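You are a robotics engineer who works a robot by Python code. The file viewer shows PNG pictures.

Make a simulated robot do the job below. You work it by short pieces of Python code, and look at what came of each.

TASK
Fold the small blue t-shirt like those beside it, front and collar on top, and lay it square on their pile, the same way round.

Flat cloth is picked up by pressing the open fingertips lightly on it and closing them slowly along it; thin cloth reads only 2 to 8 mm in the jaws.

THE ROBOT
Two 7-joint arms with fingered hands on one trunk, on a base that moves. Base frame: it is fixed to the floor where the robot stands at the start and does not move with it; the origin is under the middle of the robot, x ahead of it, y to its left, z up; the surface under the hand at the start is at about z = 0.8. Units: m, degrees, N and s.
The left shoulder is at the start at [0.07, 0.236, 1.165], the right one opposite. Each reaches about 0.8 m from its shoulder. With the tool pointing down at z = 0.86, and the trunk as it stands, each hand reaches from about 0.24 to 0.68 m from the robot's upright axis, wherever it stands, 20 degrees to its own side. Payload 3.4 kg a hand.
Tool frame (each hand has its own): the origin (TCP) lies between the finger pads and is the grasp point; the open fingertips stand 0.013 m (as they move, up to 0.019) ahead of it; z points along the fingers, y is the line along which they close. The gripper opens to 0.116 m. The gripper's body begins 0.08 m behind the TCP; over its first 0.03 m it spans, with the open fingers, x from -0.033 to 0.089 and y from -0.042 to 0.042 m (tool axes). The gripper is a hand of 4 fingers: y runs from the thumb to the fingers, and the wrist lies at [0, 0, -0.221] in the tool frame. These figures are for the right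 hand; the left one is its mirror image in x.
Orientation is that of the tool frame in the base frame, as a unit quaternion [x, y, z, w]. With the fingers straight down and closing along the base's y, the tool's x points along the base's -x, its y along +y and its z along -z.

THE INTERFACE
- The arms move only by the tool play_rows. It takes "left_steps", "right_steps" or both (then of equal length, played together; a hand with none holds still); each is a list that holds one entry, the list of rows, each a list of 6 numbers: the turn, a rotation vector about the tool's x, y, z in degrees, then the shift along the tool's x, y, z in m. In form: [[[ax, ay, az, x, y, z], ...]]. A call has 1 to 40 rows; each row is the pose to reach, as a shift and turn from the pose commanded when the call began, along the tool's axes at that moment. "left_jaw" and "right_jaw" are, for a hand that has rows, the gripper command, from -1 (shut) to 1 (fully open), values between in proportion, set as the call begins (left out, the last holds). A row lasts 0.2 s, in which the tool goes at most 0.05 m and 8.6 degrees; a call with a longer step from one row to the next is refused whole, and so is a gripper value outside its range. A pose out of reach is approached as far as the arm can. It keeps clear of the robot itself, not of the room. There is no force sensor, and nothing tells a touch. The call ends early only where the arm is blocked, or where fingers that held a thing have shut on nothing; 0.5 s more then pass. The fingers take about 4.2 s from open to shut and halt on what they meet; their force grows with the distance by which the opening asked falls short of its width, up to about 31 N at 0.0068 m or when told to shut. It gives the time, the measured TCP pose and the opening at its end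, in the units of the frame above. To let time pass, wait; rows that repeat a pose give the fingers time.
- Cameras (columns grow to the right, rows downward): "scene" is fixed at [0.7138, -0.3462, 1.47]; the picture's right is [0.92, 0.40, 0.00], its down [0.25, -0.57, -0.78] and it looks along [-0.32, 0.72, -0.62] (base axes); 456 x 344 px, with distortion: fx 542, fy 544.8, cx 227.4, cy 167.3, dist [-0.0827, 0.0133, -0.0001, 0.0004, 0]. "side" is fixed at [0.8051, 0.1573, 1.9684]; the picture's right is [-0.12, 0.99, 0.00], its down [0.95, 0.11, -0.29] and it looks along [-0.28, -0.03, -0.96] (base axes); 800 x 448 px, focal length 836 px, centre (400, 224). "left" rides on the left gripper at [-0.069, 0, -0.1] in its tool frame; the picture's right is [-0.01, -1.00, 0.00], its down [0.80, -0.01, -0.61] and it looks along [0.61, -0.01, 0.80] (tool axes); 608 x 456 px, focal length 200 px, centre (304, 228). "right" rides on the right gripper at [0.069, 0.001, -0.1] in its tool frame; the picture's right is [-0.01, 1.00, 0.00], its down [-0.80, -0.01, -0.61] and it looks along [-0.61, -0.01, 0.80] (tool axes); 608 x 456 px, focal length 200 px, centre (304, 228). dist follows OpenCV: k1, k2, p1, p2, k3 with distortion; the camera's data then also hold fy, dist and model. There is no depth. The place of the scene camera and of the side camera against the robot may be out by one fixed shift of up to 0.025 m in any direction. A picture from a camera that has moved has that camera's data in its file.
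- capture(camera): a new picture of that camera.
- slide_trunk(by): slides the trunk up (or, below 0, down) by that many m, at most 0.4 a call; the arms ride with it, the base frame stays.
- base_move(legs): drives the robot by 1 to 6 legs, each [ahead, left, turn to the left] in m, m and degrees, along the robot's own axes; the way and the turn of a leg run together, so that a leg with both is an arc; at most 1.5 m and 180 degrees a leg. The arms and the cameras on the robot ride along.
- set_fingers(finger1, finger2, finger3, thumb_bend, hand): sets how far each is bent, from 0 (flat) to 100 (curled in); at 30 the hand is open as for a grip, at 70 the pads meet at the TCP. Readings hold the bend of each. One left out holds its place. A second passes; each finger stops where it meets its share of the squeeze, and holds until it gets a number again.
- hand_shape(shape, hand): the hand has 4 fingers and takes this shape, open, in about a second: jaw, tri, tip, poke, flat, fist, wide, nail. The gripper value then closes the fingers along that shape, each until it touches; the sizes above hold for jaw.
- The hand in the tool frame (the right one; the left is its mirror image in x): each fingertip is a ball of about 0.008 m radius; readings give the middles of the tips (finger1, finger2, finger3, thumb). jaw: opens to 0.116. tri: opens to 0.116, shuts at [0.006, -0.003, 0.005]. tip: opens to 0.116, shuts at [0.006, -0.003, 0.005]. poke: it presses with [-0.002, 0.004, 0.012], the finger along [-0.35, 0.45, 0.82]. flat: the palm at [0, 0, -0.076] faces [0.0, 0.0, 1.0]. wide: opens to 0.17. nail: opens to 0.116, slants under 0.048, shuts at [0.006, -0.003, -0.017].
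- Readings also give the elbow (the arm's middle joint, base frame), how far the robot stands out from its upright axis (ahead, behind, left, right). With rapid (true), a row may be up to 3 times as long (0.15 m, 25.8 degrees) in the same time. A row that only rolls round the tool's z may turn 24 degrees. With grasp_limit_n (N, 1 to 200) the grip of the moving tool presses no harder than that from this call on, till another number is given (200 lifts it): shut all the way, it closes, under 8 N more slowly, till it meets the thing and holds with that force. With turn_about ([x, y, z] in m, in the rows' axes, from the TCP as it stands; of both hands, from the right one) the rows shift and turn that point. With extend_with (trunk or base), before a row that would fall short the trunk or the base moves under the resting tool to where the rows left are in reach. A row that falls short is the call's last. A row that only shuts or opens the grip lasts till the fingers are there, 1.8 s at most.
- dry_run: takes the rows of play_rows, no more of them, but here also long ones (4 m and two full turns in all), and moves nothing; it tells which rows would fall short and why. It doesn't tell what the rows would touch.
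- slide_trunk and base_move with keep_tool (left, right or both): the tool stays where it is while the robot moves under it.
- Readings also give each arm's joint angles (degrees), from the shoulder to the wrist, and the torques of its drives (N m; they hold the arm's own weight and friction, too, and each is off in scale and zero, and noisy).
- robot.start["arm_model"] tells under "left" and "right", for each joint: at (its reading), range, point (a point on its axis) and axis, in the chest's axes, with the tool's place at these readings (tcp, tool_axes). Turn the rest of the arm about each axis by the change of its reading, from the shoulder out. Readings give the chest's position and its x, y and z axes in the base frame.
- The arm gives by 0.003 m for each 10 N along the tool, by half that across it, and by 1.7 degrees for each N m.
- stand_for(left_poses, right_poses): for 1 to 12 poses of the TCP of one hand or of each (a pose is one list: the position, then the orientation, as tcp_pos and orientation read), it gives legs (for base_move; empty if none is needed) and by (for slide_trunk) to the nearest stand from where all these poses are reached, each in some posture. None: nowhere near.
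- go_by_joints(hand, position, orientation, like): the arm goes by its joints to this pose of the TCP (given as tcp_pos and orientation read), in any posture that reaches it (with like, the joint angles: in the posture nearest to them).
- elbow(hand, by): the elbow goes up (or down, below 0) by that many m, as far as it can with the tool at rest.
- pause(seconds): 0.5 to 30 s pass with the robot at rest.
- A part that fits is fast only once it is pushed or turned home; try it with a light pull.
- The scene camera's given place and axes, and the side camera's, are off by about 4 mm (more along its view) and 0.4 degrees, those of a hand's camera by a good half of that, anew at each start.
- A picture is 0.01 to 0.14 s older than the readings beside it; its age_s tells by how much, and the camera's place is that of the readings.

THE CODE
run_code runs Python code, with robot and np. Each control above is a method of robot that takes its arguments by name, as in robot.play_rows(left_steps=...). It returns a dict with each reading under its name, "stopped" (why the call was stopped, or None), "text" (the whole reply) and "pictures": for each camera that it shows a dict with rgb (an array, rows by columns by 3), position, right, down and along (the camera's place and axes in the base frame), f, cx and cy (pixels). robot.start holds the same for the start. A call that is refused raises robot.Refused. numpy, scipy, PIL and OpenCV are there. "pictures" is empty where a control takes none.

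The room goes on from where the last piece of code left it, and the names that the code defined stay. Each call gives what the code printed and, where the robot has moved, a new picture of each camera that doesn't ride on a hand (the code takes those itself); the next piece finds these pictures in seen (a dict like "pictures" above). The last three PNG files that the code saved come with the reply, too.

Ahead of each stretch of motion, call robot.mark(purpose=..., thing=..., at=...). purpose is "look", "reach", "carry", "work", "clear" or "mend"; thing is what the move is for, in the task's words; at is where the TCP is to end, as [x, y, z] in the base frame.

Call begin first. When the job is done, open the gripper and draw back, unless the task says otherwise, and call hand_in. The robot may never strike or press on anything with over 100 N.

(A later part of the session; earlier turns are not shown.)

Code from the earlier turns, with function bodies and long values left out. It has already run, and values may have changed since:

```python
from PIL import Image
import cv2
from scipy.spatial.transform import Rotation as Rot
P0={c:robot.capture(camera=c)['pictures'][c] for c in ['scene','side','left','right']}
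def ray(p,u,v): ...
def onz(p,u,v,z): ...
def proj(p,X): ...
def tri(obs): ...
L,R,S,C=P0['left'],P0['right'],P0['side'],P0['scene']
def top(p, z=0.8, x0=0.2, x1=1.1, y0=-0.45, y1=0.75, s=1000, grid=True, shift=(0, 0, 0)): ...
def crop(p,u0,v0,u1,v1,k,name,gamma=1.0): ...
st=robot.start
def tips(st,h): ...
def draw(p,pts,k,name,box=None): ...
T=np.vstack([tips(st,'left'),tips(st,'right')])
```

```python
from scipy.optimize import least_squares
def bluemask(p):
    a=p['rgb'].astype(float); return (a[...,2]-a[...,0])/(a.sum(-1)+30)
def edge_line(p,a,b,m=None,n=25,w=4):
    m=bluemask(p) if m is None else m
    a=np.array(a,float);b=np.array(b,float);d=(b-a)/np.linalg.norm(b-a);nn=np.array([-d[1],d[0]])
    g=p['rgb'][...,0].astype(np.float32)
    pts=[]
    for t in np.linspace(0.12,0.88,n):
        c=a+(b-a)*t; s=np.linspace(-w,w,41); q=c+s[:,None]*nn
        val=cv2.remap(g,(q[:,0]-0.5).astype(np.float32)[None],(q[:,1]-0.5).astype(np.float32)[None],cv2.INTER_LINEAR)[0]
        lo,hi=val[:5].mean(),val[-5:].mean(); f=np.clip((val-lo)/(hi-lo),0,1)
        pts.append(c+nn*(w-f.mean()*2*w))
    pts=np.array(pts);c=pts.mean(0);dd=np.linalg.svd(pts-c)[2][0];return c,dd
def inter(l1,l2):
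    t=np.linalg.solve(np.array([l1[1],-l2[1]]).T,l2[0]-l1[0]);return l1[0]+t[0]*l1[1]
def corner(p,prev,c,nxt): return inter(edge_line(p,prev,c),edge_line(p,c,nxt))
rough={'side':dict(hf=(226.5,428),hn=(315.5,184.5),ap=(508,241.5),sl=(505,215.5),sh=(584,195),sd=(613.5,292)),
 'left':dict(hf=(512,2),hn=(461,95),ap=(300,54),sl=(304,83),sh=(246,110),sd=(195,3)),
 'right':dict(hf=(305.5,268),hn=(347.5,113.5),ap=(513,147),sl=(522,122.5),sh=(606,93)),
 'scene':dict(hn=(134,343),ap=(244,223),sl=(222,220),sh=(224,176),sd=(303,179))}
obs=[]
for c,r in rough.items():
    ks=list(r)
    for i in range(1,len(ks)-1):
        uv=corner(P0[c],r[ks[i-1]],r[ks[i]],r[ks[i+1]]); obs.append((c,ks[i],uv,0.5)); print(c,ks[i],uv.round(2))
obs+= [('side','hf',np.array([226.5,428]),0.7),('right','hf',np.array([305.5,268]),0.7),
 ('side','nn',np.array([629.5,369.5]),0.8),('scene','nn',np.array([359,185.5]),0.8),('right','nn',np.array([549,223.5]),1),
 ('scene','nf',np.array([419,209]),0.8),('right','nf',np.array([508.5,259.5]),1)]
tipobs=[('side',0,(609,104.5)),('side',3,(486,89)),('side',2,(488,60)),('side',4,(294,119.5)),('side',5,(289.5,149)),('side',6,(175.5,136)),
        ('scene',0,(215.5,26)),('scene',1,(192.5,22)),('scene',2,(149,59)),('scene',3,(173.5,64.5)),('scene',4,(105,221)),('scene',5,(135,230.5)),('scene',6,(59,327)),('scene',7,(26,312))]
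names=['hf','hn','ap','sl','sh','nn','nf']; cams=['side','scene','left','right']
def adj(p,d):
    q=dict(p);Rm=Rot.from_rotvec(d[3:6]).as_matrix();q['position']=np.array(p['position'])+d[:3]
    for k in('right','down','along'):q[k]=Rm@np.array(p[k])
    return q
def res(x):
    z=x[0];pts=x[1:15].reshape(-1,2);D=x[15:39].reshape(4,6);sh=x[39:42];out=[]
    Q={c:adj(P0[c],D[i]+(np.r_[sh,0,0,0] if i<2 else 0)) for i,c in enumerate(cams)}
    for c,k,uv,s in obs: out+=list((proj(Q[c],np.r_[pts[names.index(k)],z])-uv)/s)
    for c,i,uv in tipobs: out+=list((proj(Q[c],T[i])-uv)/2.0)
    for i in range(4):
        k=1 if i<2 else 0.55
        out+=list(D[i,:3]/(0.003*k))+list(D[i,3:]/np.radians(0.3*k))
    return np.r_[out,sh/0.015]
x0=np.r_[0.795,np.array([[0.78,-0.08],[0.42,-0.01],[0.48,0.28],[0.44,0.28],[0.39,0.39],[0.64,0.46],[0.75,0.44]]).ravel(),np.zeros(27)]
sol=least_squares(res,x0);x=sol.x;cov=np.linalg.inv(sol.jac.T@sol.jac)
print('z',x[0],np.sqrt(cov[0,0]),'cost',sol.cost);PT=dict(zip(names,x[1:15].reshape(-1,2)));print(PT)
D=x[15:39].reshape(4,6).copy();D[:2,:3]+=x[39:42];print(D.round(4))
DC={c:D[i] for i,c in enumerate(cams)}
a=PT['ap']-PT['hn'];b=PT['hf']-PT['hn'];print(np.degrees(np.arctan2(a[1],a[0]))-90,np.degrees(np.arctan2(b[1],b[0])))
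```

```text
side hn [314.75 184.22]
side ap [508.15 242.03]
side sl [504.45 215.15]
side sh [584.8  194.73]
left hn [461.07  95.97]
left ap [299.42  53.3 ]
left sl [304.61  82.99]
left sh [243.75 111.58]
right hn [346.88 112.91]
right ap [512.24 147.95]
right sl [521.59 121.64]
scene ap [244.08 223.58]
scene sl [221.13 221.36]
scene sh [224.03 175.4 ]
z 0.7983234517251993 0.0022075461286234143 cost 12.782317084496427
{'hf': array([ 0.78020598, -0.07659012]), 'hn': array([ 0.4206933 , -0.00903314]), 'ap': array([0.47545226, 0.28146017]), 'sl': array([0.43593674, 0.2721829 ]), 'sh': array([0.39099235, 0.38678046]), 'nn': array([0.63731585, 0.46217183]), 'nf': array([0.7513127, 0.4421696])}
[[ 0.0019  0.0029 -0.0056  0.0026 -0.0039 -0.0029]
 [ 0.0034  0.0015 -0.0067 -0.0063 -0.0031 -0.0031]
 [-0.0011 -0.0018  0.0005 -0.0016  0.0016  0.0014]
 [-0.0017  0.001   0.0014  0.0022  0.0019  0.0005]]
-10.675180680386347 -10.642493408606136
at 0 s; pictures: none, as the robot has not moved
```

```python
TH=np.radians(-10.66); U=np.array([np.cos(TH),np.sin(TH),0]); V=np.array([-np.sin(TH),np.cos(TH),0]); Z=np.array([0,0,1.])
RT=np.stack([U,V,Z],1)
def W(u,v,z): return RT@np.array([u,v,z],float)
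def UV(X): return RT.T@np.asarray(X,float)
for k,p in PT.items(): print(k,UV(np.r_[p,0.798]).round(4))
def cal(c,p):
    if c in('side','scene'): return adj(p,DC[c])
    return p
def cap(c): return cal(c,robot.capture(camera=c)['pictures'][c])
def topT(p,z=0.798,u0=0.25,u1=0.95,v0=-0.35,v1=0.7,s=1200,grid=True):
    us=u1-np.arange(int((u1-u0)*s))/s; vs=v1-np.arange(int((v1-v0)*s))/s
    A,B=np.meshgrid(us,vs,indexing='ij')
    uv=proj(p,np.stack([A,B,np.full_like(A,z)],-1)@RT.T).astype(np.float32)
    im=cv2.remap(np.ascontiguousarray(p['rgb']),uv[...,0]-0.5,uv[...,1]-0.5,cv2.INTER_CUBIC)
    if grid:
        ov=im.copy()
        for x in np.arange(np.ceil(u0*20-1e-6)/20,u1,0.05):
            r=int(round((u1-x)*s)); cv2.line(ov,(0,r),(im.shape[1],r),(255,255,0),1)
        for y in np.arange(np.ceil(v0*20-1e-6)/20,v1,0.05):
            c=int(round((v1-y)*s)); cv2.line(ov,(c,0),(c,im.shape[0]),(255,255,0),1)
        im=cv2.addWeighted(im,0.75,ov,0.25,0)
        for x in np.arange(np.ceil(u0*20-1e-6)/20,u1,0.05): cv2.putText(im,f'{x:.2f}',(2,int(round((u1-x)*s))-2),0,0.4,(255,0,0),1)
        for y in np.arange(np.ceil(v0*20-1e-6)/20,v1,0.05): cv2.putText(im,f'{y:.2f}',(int(round((v1-y)*s))+2,12),0,0.4,(255,0,0),1)
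    return im
def save(im,n): Image.fromarray(im).save(n)
Sc=adj(S,DC['side']);Rc=adj(R,DC['right']);Lc=adj(L,DC['left'])
for n,o in dict(flower=[(Sc,163.5,189),(Rc,213.7,148)],tipL=[(Sc,157.5,313),(Rc,250,233.5)],stem=[(Sc,174,163),(Rc,210,119)],leaf=[(Sc,152,145),(Rc,177,100)],neck=[(Sc,130,247),(Rc,212,200)]).items():
    X,e=tri(o);print(n,UV(X).round(4),e)
save(topT(Sc),'a.png');save(topT(Sc,0.84,0.35,0.72,-0.33,0.05,2400),'b.png');save(topT(Rc,0.84,0.35,0.72,-0.33,0.05,2400),'c.png')
```

```text
hf [0.7809 0.0691 0.798 ]
hn [0.4151 0.0689 0.798 ]
ap [0.4152 0.3646 0.798 ]
sl [0.3781 0.3481 0.798 ]
sh [0.3127 0.4524 0.798 ]
nn [0.5408 0.5721 0.798 ]
nf [0.6566 0.5735 0.798 ]
flower [ 0.4958 -0.129   0.8286] [array([-0.1, -0. ]), array([0.1, 0. ])]
tipL [ 0.6648 -0.071   0.8245] [array([-0.1,  0. ]), array([0., 0.])]
stem [ 0.4545 -0.1297  0.8294] [array([-0.5, -0.2]), array([0.5, 0.1])]
leaf [ 0.4383 -0.1704  0.8313] [array([-0.8, -0.5]), array([1.1, 0.3])]
neck [ 0.5903 -0.1398  0.8324] [array([0.2, 0.1]), array([-0.2,  0. ])]
at 0 s; pictures: a.png, b.png, c.png
```

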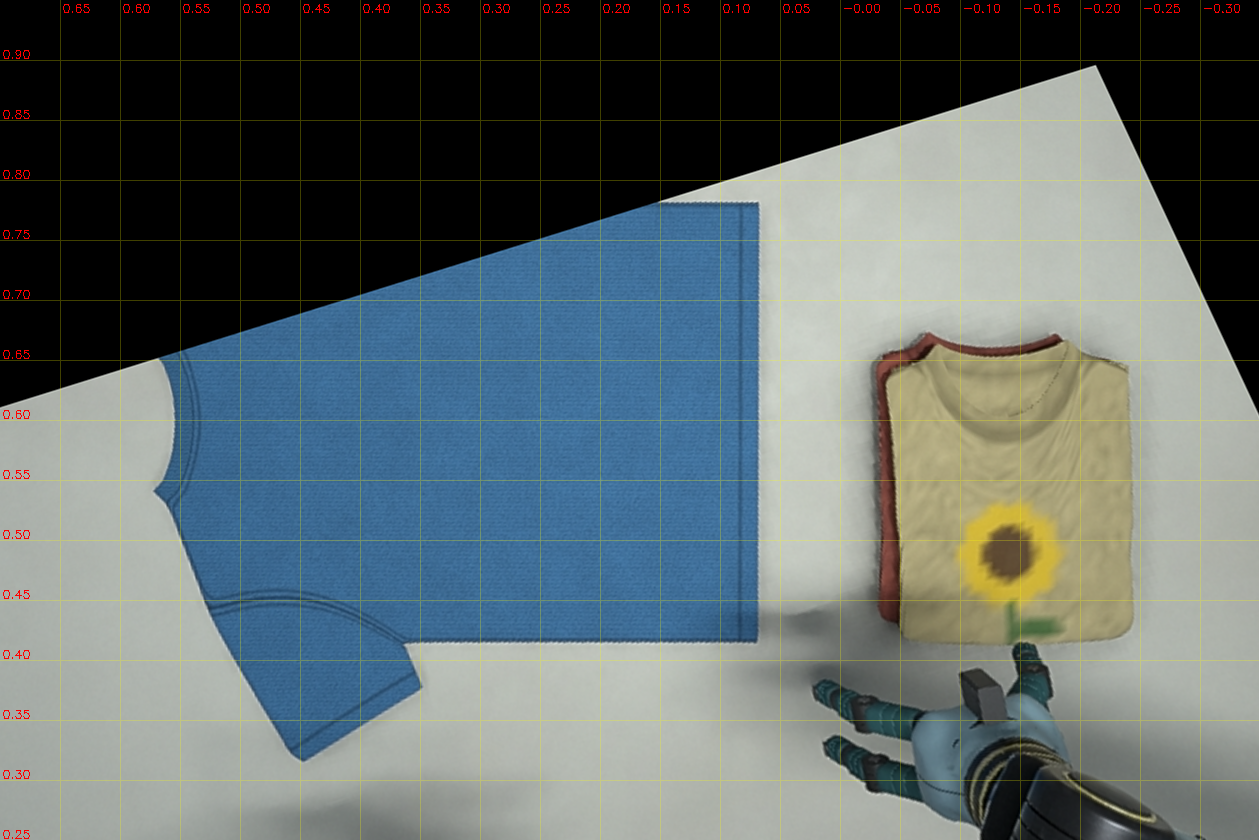

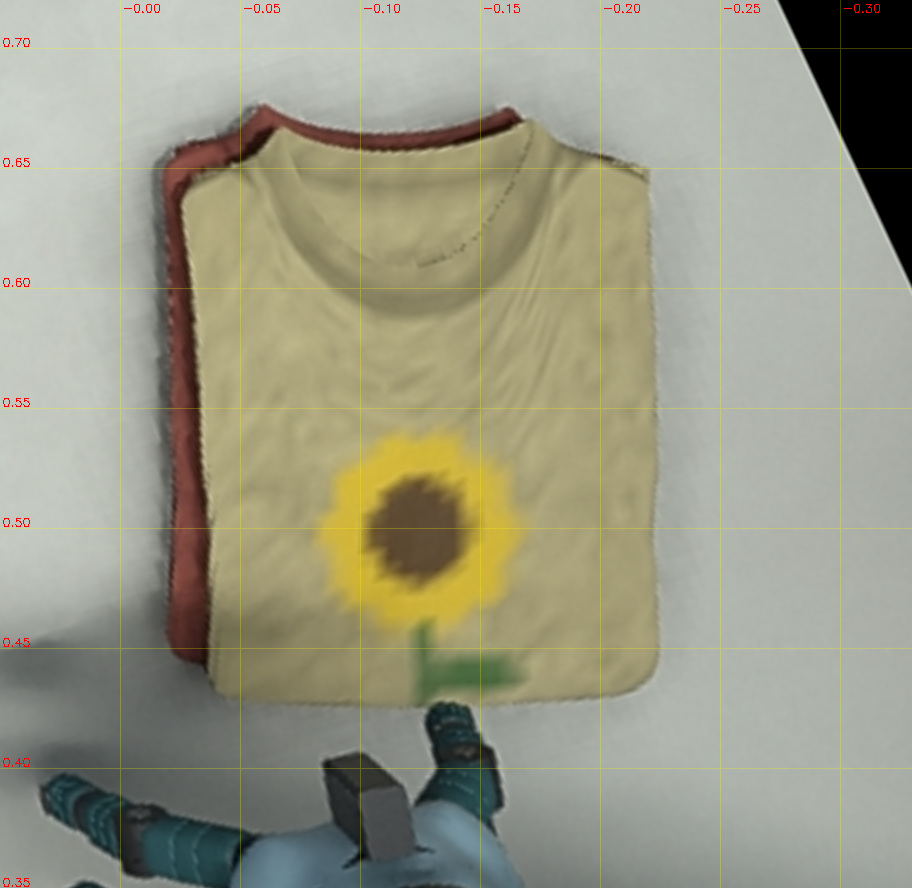

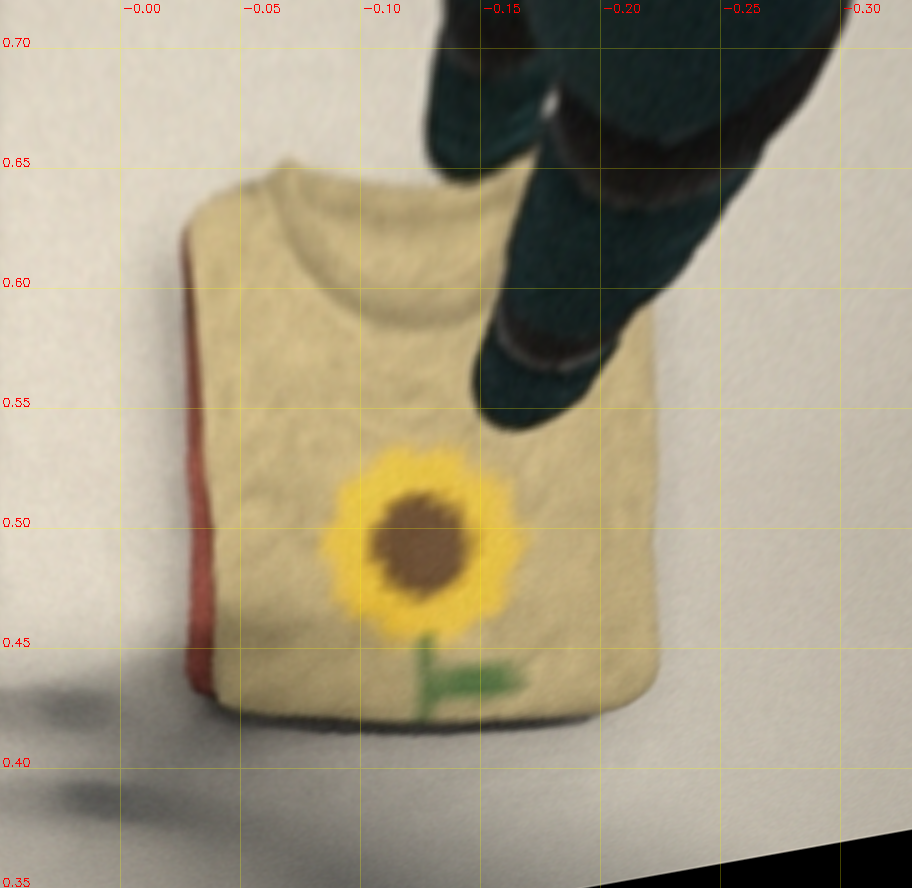

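```python
from scipy.spatial.transform import Slerp
R0=np.diag([-1.,1,-1])
def ORI(tilt=0,yaw=0,side=0):
    return RT@Rot.from_euler('z',yaw,degrees=True).as_matrix()@Rot.from_euler('y',-tilt,degrees=True).as_matrix()@Rot.from_euler('x',side,degrees=True).as_matrix()@R0
def ztip(w):
    y=w/2+0.008; return 0.005+np.sqrt(0.0731**2-(y-0.037)**2)-np.sqrt(0.0731**2-0.029**2)
def jaw(w): return float(np.clip(w/0.058-1,-1,1))
def pinch(u,v,z,tilt=0,yaw=0,w=0.0,px=0.019,side=0):
    # pose that puts the middle between the tips of one pair (tool x = px) at u,v,z
    Rm=ORI(tilt,yaw,side); return (W(u,v,z)-Rm@np.array([px,0,ztip(w)]),Rm)
def p7(P): return [*map(float,P[0]),*map(float,Rot.from_matrix(P[1]).as_quat())]
CMD={}; LAST={'r':robot.start}
def meas(r,h): return (np.array(r[h+'_tcp_pos']),Rot.from_quat(r[h+'_orientation']).as_matrix())
def sync(r,hs=('left','right')):
    for h in hs: CMD[h]=meas(r,h)
sync(robot.start)
def rel(P0_,P):
    return [*map(float,np.degrees(Rot.from_matrix(P0_[1].T@P[1]).as_rotvec())),*map(float,P0_[1].T@(P[0]-P0_[0]))]
def lerp(A,B,t):
    rv=Rot.from_matrix(A[1].T@B[1]).as_rotvec(); return (A[0]+(B[0]-A[0])*t,A[1]@Rot.from_rotvec(rv*t).as_matrix())
def need(A,B,dp=0.04,da=7): return max(np.linalg.norm(A[0]-B[0])/dp,np.degrees(Rot.from_matrix(A[1].T@B[1]).magnitude())/da)
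def ease(t): return 0.5*t+0.5*(3*t*t-2*t**3)
def bez(Ps,t):
    Ps=list(Ps)
    while len(Ps)>1: Ps=[lerp(a,b,t) for a,b in zip(Ps[:-1],Ps[1:])]
    return Ps[0]
def curves(dp=0.04,da=7,nmin=2,**ctrl):
    # Bezier ways from the commanded poses through control poses, the same number of rows for each hand
    for n in range(nmin,41):
        out={h:[bez([CMD[h]]+c,ease((i+1)/n)) for i in range(n)] for h,c in ctrl.items()}
        if all(need(a,b,dp,da)<=1 for h,o in out.items() for a,b in zip([CMD[h]]+o[:-1],o)): return out
    raise ValueError('too long')
def show(r):
    for h in('left','right'):
        P=meas(r,h); T_=(np.array(r[h+'_fingertips'])@P[1].T+P[0])@RT
        print(h,'tcp',UV(P[0]).round(4),'err',(UV(P[0]-CMD[h][0])*1000).round(1),'w',r[h+'_width'],'bend',r[h+'_bend'],'\n   tips',T_.round(4).tolist(),'\n   q',r[h+'_joint angles'],'elb',UV(r[h+'_elbow']).round(3))
    b=r['robot x, y, heading'];print('t',r['t'],'stopped',r['stopped'],'base',UV([b[0],b[1],0])[:2].round(3),round(b[2]+10.66,1),'chest z',r['chest position'][2])
def dry(paths):
    r=robot.dry_run(**{h+'_steps':[[rel(CMD[h],P) for P in p]] for h,p in paths.items()}); print(r['text'][:700]); return r
def play(paths,quiet=False,**kw):
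    r=robot.play_rows(**{h+'_steps':[[rel(CMD[h],P) for P in p]] for h,p in paths.items()},**kw)
    for h,p in paths.items(): CMD[h]=p[-1]
    LAST['r']=r
    if not quiet or r['stopped']: show(r)
    if r['stopped']: print(r['text'][:600])
    return r
def mark(purpose,thing,P): robot.mark(purpose=purpose,thing=thing,at=[round(float(a),3) for a in P[0]])
r=robot.stand_for(left_poses=[p7(pinch(0.345,0.424,0.806,20,32)),p7(pinch(0.5,0.424,0.94,10,0)),p7(pinch(0.655,0.424,0.815,0,-32))],
                  right_poses=[p7(pinch(0.428,0.103,0.806,25,0)),p7(pinch(0.575,0.103,0.815,-15,0))]);print(r['text'])
r=robot.stand_for(left_poses=[p7(pinch(0.851,0.424,0.806,15,-32)),p7(pinch(0.7,0.424,0.94,25,0)),p7(pinch(0.54,0.424,0.815,35,32))],
                  right_poses=[p7(pinch(0.768,0.103,0.806,15,0)),p7(pinch(0.62,0.103,0.815,35,0))]);print(r['text'])
```

```text
legs: [[0.3, 0.225, 0.0]]
by: 0.1
legs: [[0.3, 0.3, 0.0], [0.0, 0.0, -15.0]]
by: 0.0
at 0 s; pictures: scene, side
```

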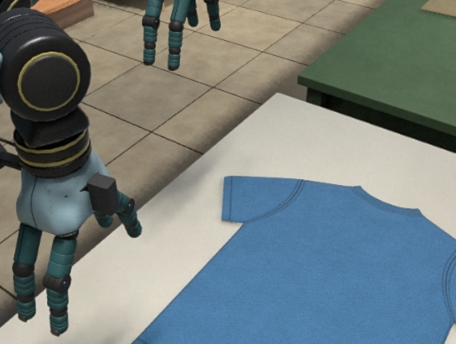

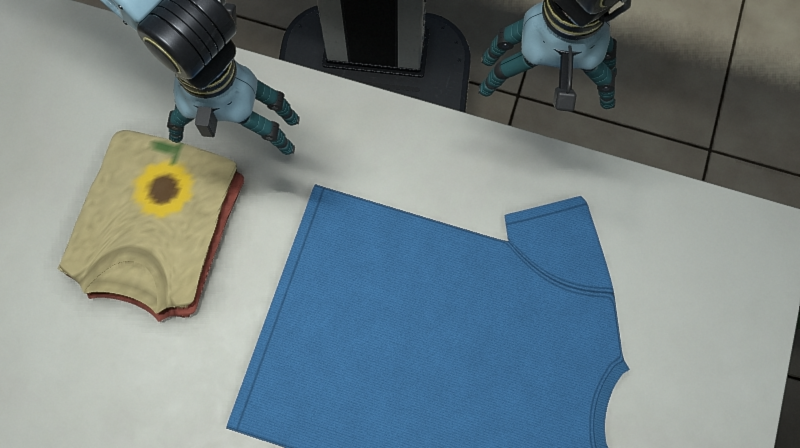

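```python
def base_now():
    b=LAST['r']['robot x, y, heading']; return np.array([b[0],b[1],0]),Rot.from_euler('z',b[2],degrees=True).as_matrix()
def as_if(P,bu,bv,bh=0,dz=0):
    p0,Rn=base_now(); Rf=RT@Rot.from_euler('z',bh,degrees=True).as_matrix(); M=Rn@Rf.T
    return (p0+M@(P[0]-W(bu,bv,dz)),M@P[1])
def dry_if(paths,*b):
    r=robot.dry_run(**{h+'_steps':[[rel(CMD[h],as_if(P,*b)) for P in p]] for h,p in paths.items()}); print(b,r['text'][:900]); return r
near=dict(left=[pinch(0.345,0.424,0.87,20,32),pinch(0.345,0.424,0.806,20,32),pinch(0.5,0.424,0.94,10,0),pinch(0.655,0.424,0.815,0,-32)],
          right=[pinch(0.428,0.103,0.87,25,0),pinch(0.428,0.103,0.806,25,0),pinch(0.5,0.103,0.87,5,0),pinch(0.575,0.103,0.815,-15,0)])
far=dict(left=[pinch(0.851,0.424,0.87,15,-32),pinch(0.851,0.424,0.806,15,-32),pinch(0.7,0.424,0.94,25,0),pinch(0.54,0.424,0.815,25,32)],
         right=[pinch(0.768,0.103,0.87,15,0),pinch(0.768,0.103,0.806,15,0),pinch(0.7,0.103,0.87,25,0),pinch(0.62,0.103,0.815,35,0)])
for b in [(0.05,0.25),(0.08,0.25),(0.12,0.25),(0.16,0.25)]:
    r=dry_if(near,*b)
for b in [(0.12,0.25),(0.16,0.25),(0.2,0.25),(0.23,0.25)]:
    r=dry_if(far,*b)
print(r.keys())
```

```text
(0.05, 0.25) left hand would fall short: row 1, 2, 3 (row 1: joint 3, 4, 7 at its end (1 is at the shoulder); short by 0.136 m and 19.0 degrees; another posture of the arm reaches the last pose; with extend_with the robot looks for a place from which the rows are in reach)
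left fingertips at the last pose, as now bent (base frame): [[0.668, 0.207, 0.816], [0.636, 0.227, 0.816], [0.566, 0.115, 0.816], [0.598, 0.095, 0.816]]
right fingertips at the last pose, as now bent (base frame): [[0.52, -0.084, 0.816], [0.557, -0.084, 0.806], [0.557, -0.216, 0.806], [0.521, -0.216, 0.815]]
(0.08, 0.25) left hand would fall short: row 1, 2, 3 (row 1: joint 4, 7 at its end (1 is at the shoulder); short by 0.149 m and 20.0 degrees; another posture of the arm reaches the last pose; with extend_with the robot looks for a place from which the rows are in reach)
right hand would fall short: row 1 (row 1: joint 4, 7 at its end (1 is at the shoulder); short by 0.012 m and 1.0 degrees; another posture of the arm reaches the last pose; with extend_with the robot looks for a place from which the rows are in reach)
left fingertips at the last pose, as now bent (base frame): [[0.638, 0.207, 0.816], [0.606, 0.227, 0.816], [0.536, 0.115, 0.816], [0.568, 0.095, 0.816]]
right fingertips at the last pose, as now bent (base frame): [[0.49, -0.084, 0.815], [0.527, -0.084, 0.806], [0.527, -0.216, 0.806], [0.491, -0.216, 0.815]]
(0.12, 0.25) left hand would fall short: row 1, 2, 3 (row 1: joint 4 at its end (1 is at the shoulder); short by 0.179 m and 22.0 degrees; another posture of the arm reaches the last pose; with extend_with the robot looks for a place from which the rows are in reach)
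right hand would fall short: row 1, 2 (row 1: joint 4, 7 at its end (1 is at the shoulder); short by 0.054 m and 7.0 degrees; another posture of the arm reaches the last pose; with extend_with the robot looks for a place from which the rows are in reach)
left fingertips at the last pose, as now bent (base frame): [[0.598, 0.207, 0.816], [0.566, 0.227, 0.816], [0.496, 0.115, 0.816], [0.528, 0.095, 0.816]]
right fingertips at the last pose, as now bent (base frame): [[0.45, -0.084, 0.815], [0.487, -0.084, 0.806], [0.487, -0.216, 0.806], [0.451, -0.216, 0.815]]
(0.16, 0.25) left hand would fall short: row 1, 2, 3 (row 1: joint 4 at its end (1 is at the shoulder); short by 0.206 m and 23.0 degrees; another posture of the arm reaches the last pose; with extend_with the robot looks for a place from which the rows are in reach)
right hand would fall short: row 1, 2, 3 (row 1: joint 4, 6, 7 at its end (1 is at the shoulder); short by 0.089 m and 9.0 degrees; another posture of the arm reaches the last pose; with extend_with the robot looks for a place from which the rows are in reach)
left fingertips at the last pose, as now bent (base frame): [[0.558, 0.207, 0.816], [0.526, 0.227, 0.816], [0.456, 0.115, 0.816], [0.488, 0.095, 0.816]]
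right fingertips at the last pose, as now bent (base frame): [[0.41, -0.084, 0.815], [0.447, -0.084, 0.806], [0.447, -0.216, 0.806], [0.411, -0.216, 0.815]]
(0.12, 0.25) left hand would fall short: row 1, 2, 3 (row 1: the arm is stretched; short by 0.062 m and 5.0 degrees; another posture of the arm reaches the last pose; with extend_with the robot looks for a place from which the rows are in reach)
left fingertips at the last pose, as now bent (base frame): [[0.41, 0.245, 0.832], [0.381, 0.227, 0.816], [0.451, 0.115, 0.816], [0.48, 0.133, 0.832]]
right fingertips at the last pose, as now bent (base frame): [[0.495, -0.084, 0.815], [0.527, -0.084, 0.837], [0.527, -0.216, 0.837], [0.495, -0.216, 0.815]]
(0.16, 0.25) left hand would fall short: row 1, 2 (row 1: the arm is stretched; short by 0.011 m and 1.0 degrees; another posture of the arm reaches the last pose; with extend_with the robot looks for a place from which the rows are in reach)
left fingertips at the last pose, as now bent (base frame): [[0.37, 0.245, 0.832], [0.341, 0.227, 0.816], [0.411, 0.115, 0.816], [0.44, 0.133, 0.832]]
right fingertips at the last pose, as now bent (base frame): [[0.455, -0.084, 0.815], [0.487, -0.084, 0.837], [0.487, -0.216, 0.837], [0.455, -0.216, 0.815]]
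(0.2, 0.25) every row is in reach
left fingertips at the last pose, as now bent (base frame): [[0.33, 0.245, 0.832], [0.301, 0.227, 0.815], [0.371, 0.115, 0.815], [0.4, 0.133, 0.832]]
right fingertips at the last pose, as now bent (base frame): [[0.415, -0.084, 0.816], [0.447, -0.084, 0.837], [0.447, -0.216, 0.837], [0.415, -0.216, 0.815]]
(0.23, 0.25) every row is in reach
left fingertips at the last pose, as now bent (base frame): [[0.3, 0.245, 0.832], [0.271, 0.227, 0.815], [0.341, 0.115, 0.815], [0.37, 0.133, 0.831]]
right fingertips at the last pose, as now bent (base frame): [[0.385, -0.084, 0.815], [0.417, -0.084, 0.837], [0.417, -0.216, 0.837], [0.385, -0.216, 0.815]]
dict_keys(['stopped', 'text', 'every row is in reach', 'left fingertips at the last pose, as now bent (base frame)', 'right fingertips at the last pose, as now bent (base frame)', 'pictures'])
at 0 s; pictures: scene, side
```

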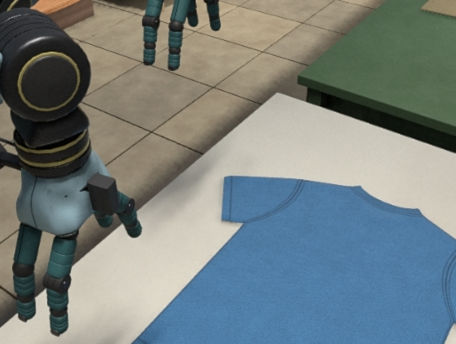

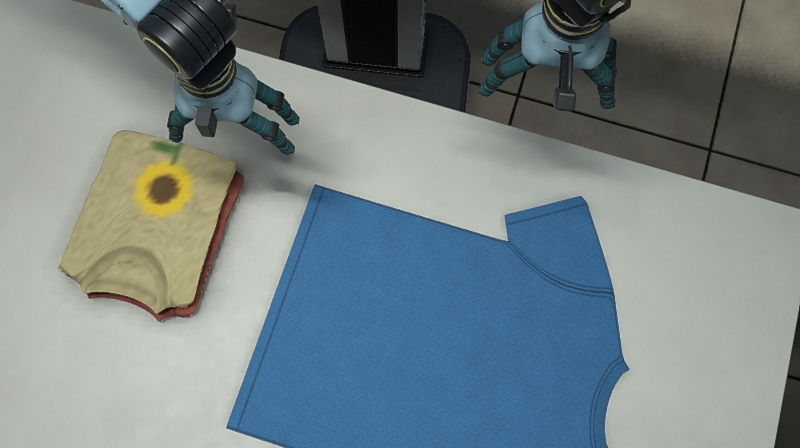

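```python
AM=robot.start['arm_model']
def fk(h,q,full=False):
    m=AM[h];Rm=np.eye(3);t=np.zeros(3);pts=[]
    for i in range(7):
        a=np.array(m['axis'][i]);a=a/np.linalg.norm(a);p=np.array(m['point'][i]);pts.append(Rm@p+t)
        Ri=Rot.from_rotvec(a*np.radians(q[i]-m['at'][i])).as_matrix()
        t=t+Rm@(p-Ri@p);Rm=Rm@Ri
    out=(Rm@np.array(m['tcp'])+t,Rm@np.array(m['tool_axes']).T)
    return (*out,pts) if full else out
def to_chest(P,bu,bv,bh=0,dz=0):
    Rf=RT@Rot.from_euler('z',bh,degrees=True).as_matrix()
    return (Rf.T@(P[0]-W(bu,bv,1.1648+dz))-np.array([0.003,0.001,0]),Rf.T@P[1])
def ik(h,Pc,q0,wreg=0.02):
    rg=np.array(AM[h]['range']);mid=rg.mean(1);half=(rg[:,1]-rg[:,0])/2
    def f(q):
        p,Rm=fk(h,q)
        return np.r_[(p-Pc[0])*1000,np.degrees(Rot.from_matrix(Rm.T@Pc[1]).as_rotvec())*3,wreg*(q-q0),2*((q-mid)/half)**4]
    s=least_squares(f,np.clip(q0,rg[:,0]+1,rg[:,1]-1),bounds=(rg[:,0],rg[:,1]),max_nfev=60)
    return s.x,np.linalg.norm(s.fun[:6])
def track(h,path,b,q0=None,sub=3,P_=None,pr=True):
    q=np.array(LAST['r'][h+'_joint angles'] if q0 is None else q0,float);A=fk(h,q);rg=np.array(AM[h]['range'])
    for P in path:
        B=to_chest(P,*b)
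        for t in np.linspace(0,1,sub+1)[1:]: q,e=ik(h,lerp(A,B,t),q)
        A=B
        if pr: print('  ',h,q.round(0),'err %.1f'%e,'margin %.0f'%np.min(np.minimum(q-rg[:,0],rg[:,1]-q)),'elbow',fk(h,q,True)[2][3].round(2))
    return q
for b in [(0.0,0.15),(0.05,0.15),(0.05,0.1,0,0.05),(0.05,0.25,0,0.1)]:
    print(b)
    for h in near: track(h,near[h],b)
print('far');
for h in far: track(h,far[h],(0.2,0.25))
```

```text
(0.0, 0.15)
   left [   2.   61.  -18.  143.   40. -103.  172.] err 0.1 margin 0 elbow [ 0.1   0.47 -0.14]
   left [ -16.   24.   -6.  137.    7. -104.  140.] err 0.0 margin 7 elbow [ 0.03  0.35 -0.25]
   left [ 60.  53. -52. 101.  69. -98. 129.] err 0.0 margin 17 elbow [ 0.23  0.44 -0.07]
   left [ 76.   9. -76.  12.  75. -74.  61.] err 21.5 margin 10 elbow [ 0.34  0.25 -0.06]
   right [ 136.   -6. -147.  110.  -65.   29.  172.] err 29.6 margin 0 elbow [ 0.27 -0.19  0.18]
   right [ 120.   -3. -147.  102.  -75.   32.  172.] err 42.9 margin 0 elbow [ 0.31 -0.21  0.12]
   right [  97.   17. -111.   82.  -85.   70.  154.] err 0.0 margin 18 elbow [ 0.34 -0.29  0.02]
   right [ 77. -11. -95.  12. -85.  84. 113.] err 28.7 margin 10 elbow [ 0.32 -0.15 -0.06]
(0.05, 0.15)
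   left [ 130.   94. -147.  144.   65.  -78.  172.] err 41.6 margin 0 elbow [ 0.08  0.51 -0.02]
   left [ 113.   99. -147.  144.   47.  -66.  172.] err 38.9 margin 0 elbow [ 0.05  0.51 -0.03]
   left [ 64.  64. -60. 115.  75. -93. 136.] err 0.0 margin 22 elbow [ 0.2   0.47 -0.05]
   left [ 74.  22. -81.  37.  79. -80.  73.] err 0.0 margin 35 elbow [ 0.32  0.31 -0.07]
   right [ 154.  -23. -147.  123.  -45.   14.  172.] err 26.5 margin 0 elbow [ 0.2  -0.12  0.21]
   right [ 126.   -8. -147.  109.  -67.   29.  172.] err 55.9 margin 0 elbow [ 0.3  -0.18  0.14]
   right [ 113.   14. -129.   96.  -73.   55.  161.] err 0.0 margin 11 elbow [ 0.32 -0.28  0.09]
   right [  77.  -10. -100.   17.  -79.   89.  117.] err 0.7 margin 13 elbow [ 0.32 -0.16 -0.06]
(0.05, 0.1, 0, 0.05)
   left [ 116.  104. -147.  144.   43.  -73.  172.] err 13.1 margin 0 elbow [ 0.03  0.5  -0.04]
   left [ 104.  101. -147.  137.   38.  -57.  172.] err 28.1 margin 0 elbow [ 0.04  0.51 -0.03]
   left [ 82.  73. -90. 111.  79. -76. 130.] err 0.0 margin 33 elbow [ 0.17  0.49 -0.01]
   left [ 71.  15. -83.  13.  83. -73.  57.] err 2.0 margin 11 elbow [ 0.33  0.28 -0.08]
   right [ 136.  -23. -147.  109.  -51.   21.  172.] err 41.2 margin 0 elbow [ 0.25 -0.12  0.16]
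   right [ 114.  -16. -147.   95.  -66.   31.  172.] err 59.6 margin 0 elbow [ 0.31 -0.14  0.08]
   right [ 103.    4. -127.   85.  -77.   55.  165.] err 0.0 margin 7 elbow [ 0.34 -0.23  0.04]
   right [ 71. -17. -96.  12. -86.  80. 119.] err 19.8 margin 6 elbow [ 0.31 -0.13 -0.08]
(0.05, 0.25, 0, 0.1)
   left [ -20.   19.  -29.  137.  -13. -102.  152.] err 0.0 margin 7 elbow [ 0.    0.31 -0.26]
   left [-31.   1. -19. 127. -24. -84. 138.] err 0.0 margin 17 elbow [-0.05  0.23 -0.25]
   left [  26.   26.  -31.  110.   32. -109.  128.] err 0.0 margin 6 elbow [ 0.2   0.34 -0.21]
   left [ 64.  -2. -59.  12.  54. -68.  70.] err 12.4 margin 10 elbow [ 0.32  0.2  -0.1 ]
   right [  40.   51.  -78.  128. -155.   80.  168.] err 0.1 margin 4 elbow [ 0.2  -0.43 -0.14]
   right [  30.   47.  -76.  118. -164.   73.  165.] err 0.1 margin 0 elbow [ 0.18 -0.42 -0.18]
   right [  50.   38.  -70.   98. -125.   85.  145.] err 0.0 margin 27 elbow [ 0.25 -0.38 -0.14]
   right [  65.   -2.  -83.   12. -100.   81.  105.] err 5.4 margin 10 elbow [ 0.32 -0.2  -0.11]
far
   left [ 85.  20. -96.  47.  93. -66.  84.] err 0.0 margin 43 elbow [ 0.33  0.3  -0.03]
   left [ 74.  16. -85.  38.  83. -64.  79.] err 0.0 margin 36 elbow [ 0.33  0.28 -0.07]
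   left [ 73.  50. -73. 116.  60. -86. 152.] err 0.0 margin 20 elbow [ 0.26  0.43 -0.05]
   left [ -13.    8.  -27.  137.  -21. -107.  141.] err 0.0 margin 7 elbow [ 0.03  0.26 -0.27]
   right [  92.   32. -105.   83.  -99.   67.  144.] err 0.0 margin 28 elbow [ 0.31 -0.36  0.  ]
   right [  75.   31.  -92.   78. -113.   68.  142.] err 0.0 margin 30 elbow [ 0.31 -0.35 -0.07]
   right [  64.   45.  -76.  112. -131.   82.  155.] err 0.0 margin 17 elbow [ 0.26 -0.41 -0.09]
   right [  32.   49.  -65.  131. -164.   83.  161.] err 0.1 margin 0 elbow [ 0.18 -0.43 -0.16]
at 0 s; pictures: none, as the robot has not moved
```

```python
def pinch(u,v,z,tilt=0,yaw=0,w=0.0,px=0.019,side=0,flip=False):
    Rm=ORI(tilt,yaw,side); p=W(u,v,z)-Rm@np.array([px,0,ztip(w)])
    return (p,Rm@np.diag([-1.,-1,1]) if flip else Rm)
def roll(P,a): return (P[0],P[1]@Rot.from_euler('z',a,degrees=True).as_matrix())
def nearp(flip,t0=25,t1=20,y0=25,y1=-10):
    l=[pinch(0.345,0.424,0.85,t0,y0,flip=flip),pinch(0.345,0.424,0.806,t0,y0,flip=flip),pinch(0.5,0.424,0.94,t1,0,flip=flip),pinch(0.655,0.424,0.815,t1,y1,flip=flip)]
    if flip: l=[roll(lerp(as_if(CMD['left'],0,0),roll(l[0],-180),0.5),90)]+l
    return dict(left=l,right=[pinch(0.428,0.103,0.87,25,0),pinch(0.428,0.103,0.806,25,0),pinch(0.5,0.103,0.87,15,0),pinch(0.575,0.103,0.815,0,0)])
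for flip,b,kw in [(False,(0.0,0.2),{}),(False,(0.0,0.28),{}),(False,(0.0,0.28),dict(y0=10)),(True,(0.0,0.2),{}),(True,(0.0,0.28),{})]:
    n_=nearp(flip,**kw);print(flip,b,kw)
    for h in n_: track(h,n_[h],b)
    r=dry_if(n_,*b)
```

```text
False (0.0, 0.2) {}
   left [   8.   51.  -35.  144.   23. -105.  170.] err 1.7 margin 0 elbow [ 0.12  0.44 -0.18]
   left [-20.   6. -12. 140. -14. -98. 125.] err 0.0 margin 4 elbow [-0.    0.26 -0.26]
   left [  30.  -23.   11.  113.  -27. -115.   69.] err 4.0 margin 0 elbow [ 0.22  0.13 -0.21]
   left [ 49.   6. -13.  53.  15. -80.  86.] err 0.0 margin 29 elbow [ 0.29  0.26 -0.16]
   right [ 132.   11. -147.  116.  -81.   34.  172.] err 32.5 margin 0 elbow [ 0.28 -0.28  0.16]
   right [ 119.   12. -147.  109.  -88.   33.  172.] err 43.2 margin 0 elbow [ 0.32 -0.28  0.11]
   right [ 105.   27. -121.   99.  -95.   60.  163.] err 0.0 margin 9 elbow [ 0.32 -0.34  0.05]
   right [ 80.   9. -97.  45. -91.  77. 127.] err 0.0 margin 32 elbow [ 0.34 -0.25 -0.05]
(0.0, 0.2) left hand would fall short: row 1, 2 (row 1: joint 4, 7 at its end (1 is at the shoulder); short by 0.091 m and 12.0 degrees; another posture of the arm reaches the last pose; with extend_with the robot looks for a place from which the rows are in reach)
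left fingertips at the last pose, as now bent (base frame): [[0.698, 0.28, 0.829], [0.662, 0.286, 0.816], [0.639, 0.156, 0.816], [0.675, 0.15, 0.829]]
right fingertips at the last pose, as now bent (base frame): [[0.57, -0.034, 0.816], [0.608, -0.034, 0.816], [0.608, -0.166, 0.815], [0.57, -0.166, 0.815]]
False (0.0, 0.28) {}
   left [  17.   34.  -49.  139.   12. -115.  172.] err 4.3 margin 0 elbow [ 0.16  0.37 -0.22]
   left [-18.  -4. -27. 134. -30. -99. 127.] err 0.0 margin 10 elbow [ 0.01  0.2  -0.27]
   left [  27.  -23.   -3.  110.  -25. -115.   84.] err 4.7 margin 0 elbow [ 0.21  0.13 -0.21]
   left [ 53.   3. -27.  49.  21. -78.  98.] err 0.0 margin 26 elbow [ 0.3   0.24 -0.14]
   right [  76.   59.  -93.  130. -129.   77.  167.] err 0.1 margin 5 elbow [ 0.23 -0.46 -0.04]
   right [  39.   53.  -65.  125. -146.   80.  156.] err 0.0 margin 16 elbow [ 0.19 -0.44 -0.14]
   right [  62.   45.  -69.  104. -121.   87.  145.] err 0.0 margin 27 elbow [ 0.26 -0.41 -0.09]
   right [  75.   22.  -86.   53. -101.   80.  122.] err 0.0 margin 35 elbow [ 0.32 -0.31 -0.07]
(0.0, 0.28) left hand would fall short: row 1, 2, 3 (row 1: joint 3, 7 at its end (1 is at the shoulder); short by 0.145 m and 18.0 degrees; another posture of the arm reaches the last pose; with extend_with the robot looks for a place from which the rows are in reach)
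left fingertips at the last pose, as now bent (base frame): [[0.697, 0.2, 0.829], [0.662, 0.206, 0.816], [0.639, 0.076, 0.816], [0.675, 0.07, 0.829]]
right fingertips at the last pose, as now bent (base frame): [[0.57, -0.114, 0.815], [0.608, -0.114, 0.815], [0.608, -0.246, 0.815], [0.57, -0.246, 0.815]]
False (0.0, 0.28) {'y0': 10}
   left [  26.   44.  -57.  141.   23. -106.  169.] err 0.1 margin 3 elbow [ 0.18  0.41 -0.18]
   left [-16.   8. -27. 137. -15. -99. 123.] err 0.0 margin 7 elbow [ 0.02  0.26 -0.27]
   left [  27.  -23.   -3.  110.  -25. -115.   84.] err 4.7 margin 0 elbow [ 0.21  0.13 -0.21]
   left [ 53.   3. -27.  49.  21. -78.  98.] err 0.0 margin 26 elbow [ 0.3   0.24 -0.14]
   right [  76.   59.  -93.  130. -129.   77.  167.] err 0.1 margin 5 elbow [ 0.23 -0.46 -0.04]
   right [  39.   53.  -65.  125. -146.   80.  156.] err 0.0 margin 16 elbow [ 0.19 -0.44 -0.14]
   right [  62.   45.  -69.  104. -121.   87.  145.] err 0.0 margin 27 elbow [ 0.26 -0.41 -0.09]
   right [  75.   22.  -86.   53. -101.   80.  122.] err 0.0 margin 35 elbow [ 0.32 -0.31 -0.07]
(0.0, 0.28) every row is in reach
left fingertips at the last pose, as now bent (base frame): [[0.697, 0.2, 0.829], [0.662, 0.206, 0.816], [0.639, 0.076, 0.816], [0.675, 0.07, 0.829]]
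right fingertips at the last pose, as now bent (base frame): [[0.57, -0.114, 0.815], [0.608, -0.114, 0.815], [0.608, -0.246, 0.815], [0.57, -0.246, 0.815]]
True (0.0, 0.2) {}
   left [ 114.   66. -101.  144.   97.  -93.  100.] err 20.6 margin 0 elbow [0.19 0.47 0.05]
   left [  81.   67. -107.  144.   43.  -86.   19.] err 1.7 margin 0 elbow [ 0.2   0.48 -0.03]
   left [ 62.  66. -98. 140.  32. -85.  17.] err 0.0 margin 4 elbow [ 0.19  0.47 -0.07]
   left [ 84.  58. -85. 112.  71. -80. -35.] err 0.0 margin 32 elbow [ 0.24  0.45 -0.01]
   left [ 72.  28. -83.  53.  72. -61. -72.] err 0.0 margin 51 elbow [ 0.31  0.34 -0.07]
   right [ 132.   11. -147.  116.  -81.   34.  172.] err 32.5 margin 0 elbow [ 0.28 -0.28  0.16]
   right [ 119.   12. -147.  109.  -88.   33.  172.] err 43.2 margin 0 elbow [ 0.32 -0.28  0.11]
   right [ 105.   27. -121.   99.  -95.   60.  163.] err 0.0 margin 9 elbow [ 0.32 -0.34  0.05]
   right [ 80.   9. -97.  45. -91.  77. 127.] err 0.0 margin 32 elbow [ 0.34 -0.25 -0.05]
Traceback (most recent call last):
  File "code10", line 13, in <module>
    r=dry_if(n_,*b)
  File "code8", line 8, in dry_if
    r=robot.dry_run(**{h+'_steps':[[rel(CMD[h],as_if(P,*b)) for P in p]] for h,p in paths.items()}); print(b,r['text'][:900]); return r
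Refused: give rows for one hand, or as many for the one as for the other
at 0 s; pictures: scene, side
```

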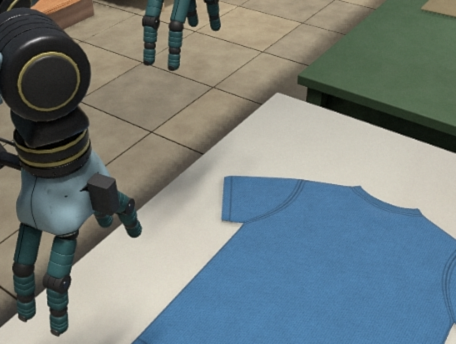

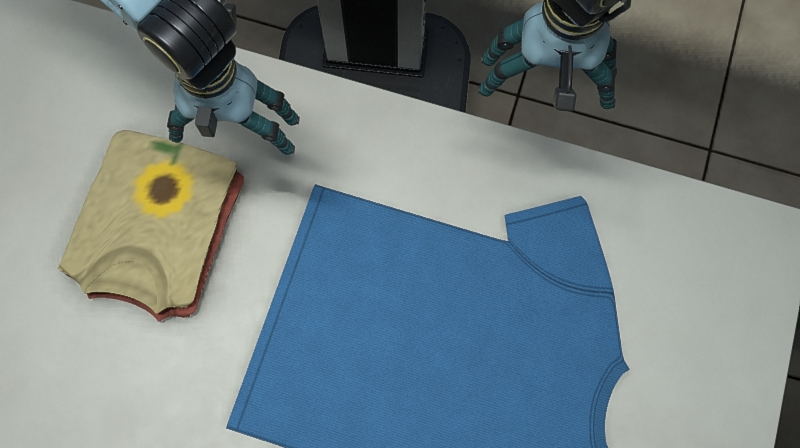

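```python
GL=(0.352,0.426);GR=(0.428,0.105)
mark('reach','near sleeve and hem of the blue t-shirt',pinch(*GL,0.806,20,10))
r=robot.base_move(legs=[[0.02,0.28,-10.66]]);LAST['r']=r;sync(r);show(r);print(r['text'][:300])
PA={c:cap(c) for c in['left','right','side']}
save(topT(PA['right']),'a.png');save(topT(PA['left']),'b.png')
```

```text
left tcp [0.3736 0.5583 1.1283] err [0. 0. 0.] w 0.1158 bend [30.0, 30.0, 30.0, 30.0] 
   tips [[0.3921, 0.6239, 1.1228], [0.3543, 0.6238, 1.1229], [0.3549, 0.4918, 1.1235], [0.3928, 0.4927, 1.1233]] 
   q [153.0, 63.2, -126.5, 114.6, 121.8, -99.6, 135.4] elb [0.146 0.751 1.285]
right tcp [0.4383 0.2049 1.0543] err [0. 0. 0.] w 0.1158 bend [30.0, 30.0, 30.0, 30.0] 
   tips [[0.4186, 0.2714, 1.0487], [0.4571, 0.2709, 1.0491], [0.4577, 0.1389, 1.0494], [0.4207, 0.1387, 1.0496]] 
   q [135.8, 22.1, -124.4, 99.0, -49.3, 74.2, 147.8] elb [ 0.258 -0.036  1.342]
t 2.5 stopped None base [-0.005  0.284] 0.1 chest z 1.1648
t: 2.5
left_tcp_pos: [0.4704, 0.4796, 1.1283]
left_orientation: [0.092, 0.996, -0.002, -0.001]
left_width: 0.1158
left_shape: jaw
left_bend: [30.0, 30.0, 30.0, 30.0]
left_fingertips: [[-0.0187, 0.0656, 0.0052], [0.0191, 0.0655, 0.0052], [0.0188, -0.0665, 0.0051], [-0.0191, -0.0657, 0.0052]]
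left_joi
at 3 s; pictures: scene, side, a.png, b.png
```

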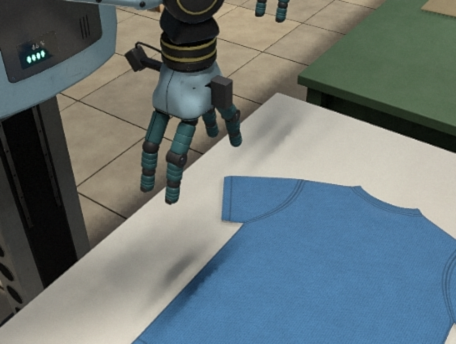

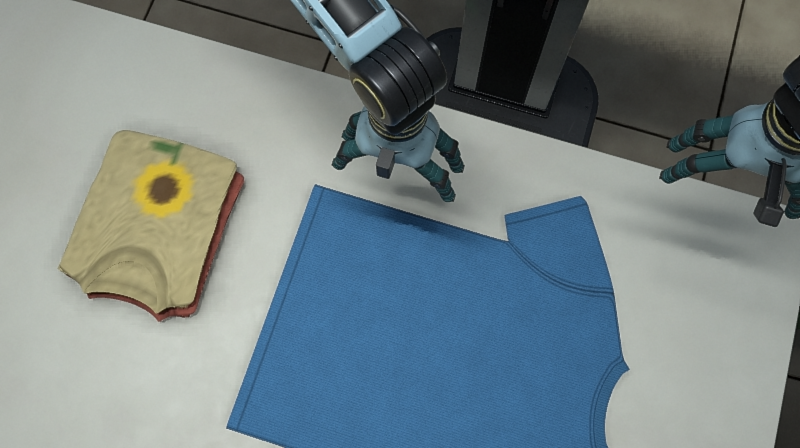

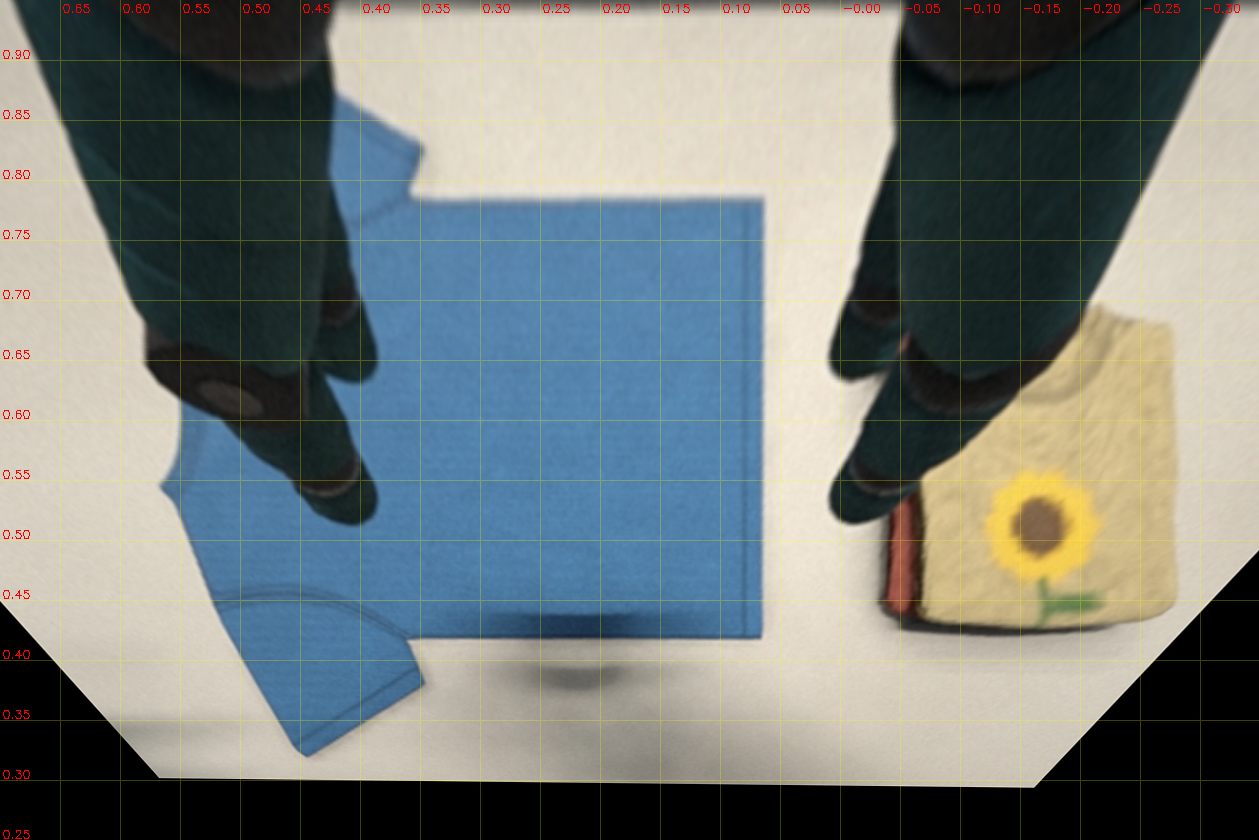

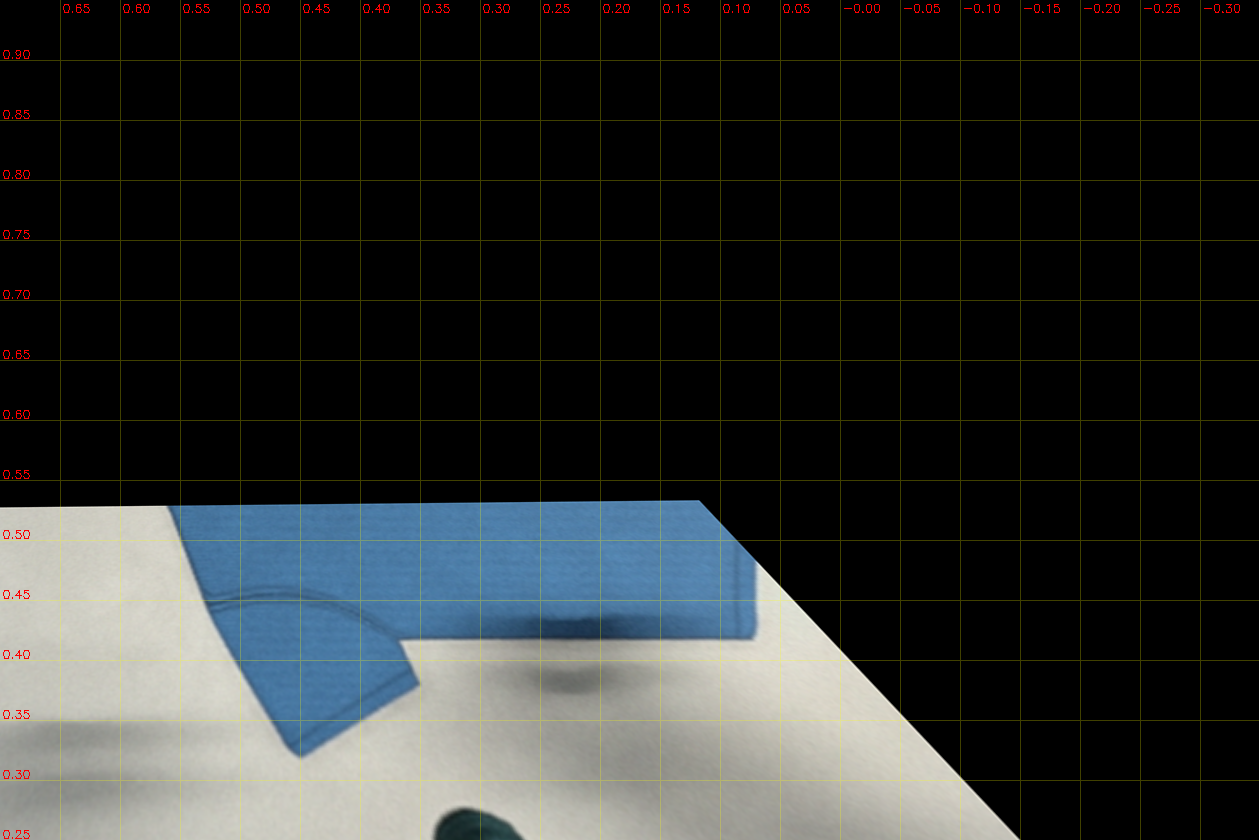

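```python
w0=0.04
EL=pinch(*GL,0.826,20,10,w0);ER=pinch(*GR,0.826,25,0,w0)
pa=curves(left=[pinch(0.40,0.46,0.92,8,0,w0),EL],right=[pinch(0.44,0.12,0.92,18,0,w0),ER],dp=0.035,nmin=14)
r=dry(pa)
if 'every row' in r['text']:
    mark('reach','near sleeve and hem of the blue t-shirt',EL)
    r=play(pa,left_jaw=jaw(w0),right_jaw=jaw(w0))
    print(r['left_fingertips'],r['right_fingertips'],ztip(w0))
    PB={c:cap(c) for c in['left','right','side']}
    save(np.hstack([PB['left']['rgb'],PB['right']['rgb']]),'a.png')
```

```text
every row is in reach
left fingertips at the last pose, as now bent (base frame): [[0.458, 0.418, 0.845], [0.422, 0.419, 0.832], [0.421, 0.287, 0.832], [0.456, 0.286, 0.845]]
right fingertips at the last pose, as now bent (base frame): [[0.449, 0.088, 0.831], [0.483, 0.082, 0.847], [0.458, -0.048, 0.847], [0.424, -0.042, 0.831]]
left tcp [0.3659 0.4276 0.8424] err [-0.1 -0.9  0.1] w 0.0386 bend [56.0, 56.0, 56.0, 57.0] 
   tips [[0.3794, 0.4584, 0.844], [0.3454, 0.4524, 0.8309], [0.3543, 0.3976, 0.8307], [0.3902, 0.4033, 0.844]] 
   q [36.2, 47.2, -64.2, 135.7, 33.1, -99.8, 172.5] elb [0.196 0.7   1.007]
right tcp [0.4405 0.1029 0.8433] err [-0.3 -2.1 -0.2] w 0.0392 bend [56.0, 56.0, 56.0, 57.0] 
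   tips [[0.4258, 0.131, 0.8313], [0.4598, 0.1307, 0.8457], [0.4596, 0.0747, 0.8463], [0.4256, 0.0748, 0.8301]] 
   q [84.8, 55.9, -109.0, 126.8, -132.9, 68.2, 172.8] elb [ 0.238 -0.166  1.14 ]
t 6.0 stopped None base [-0.005  0.284] 0.1 chest z 1.1648
[[-0.018, 0.028, 0.005], [0.0189, 0.028, 0.0054], [0.0196, -0.0275, 0.0051], [-0.0191, -0.0281, 0.0052]] [[0.0185, 0.0281, 0.0046], [-0.0184, 0.0279, 0.0059], [-0.0187, -0.0281, 0.0054], [0.019, -0.0281, 0.0058]] 0.010442358512425198
at 6 s; pictures: scene, side, a.png
```

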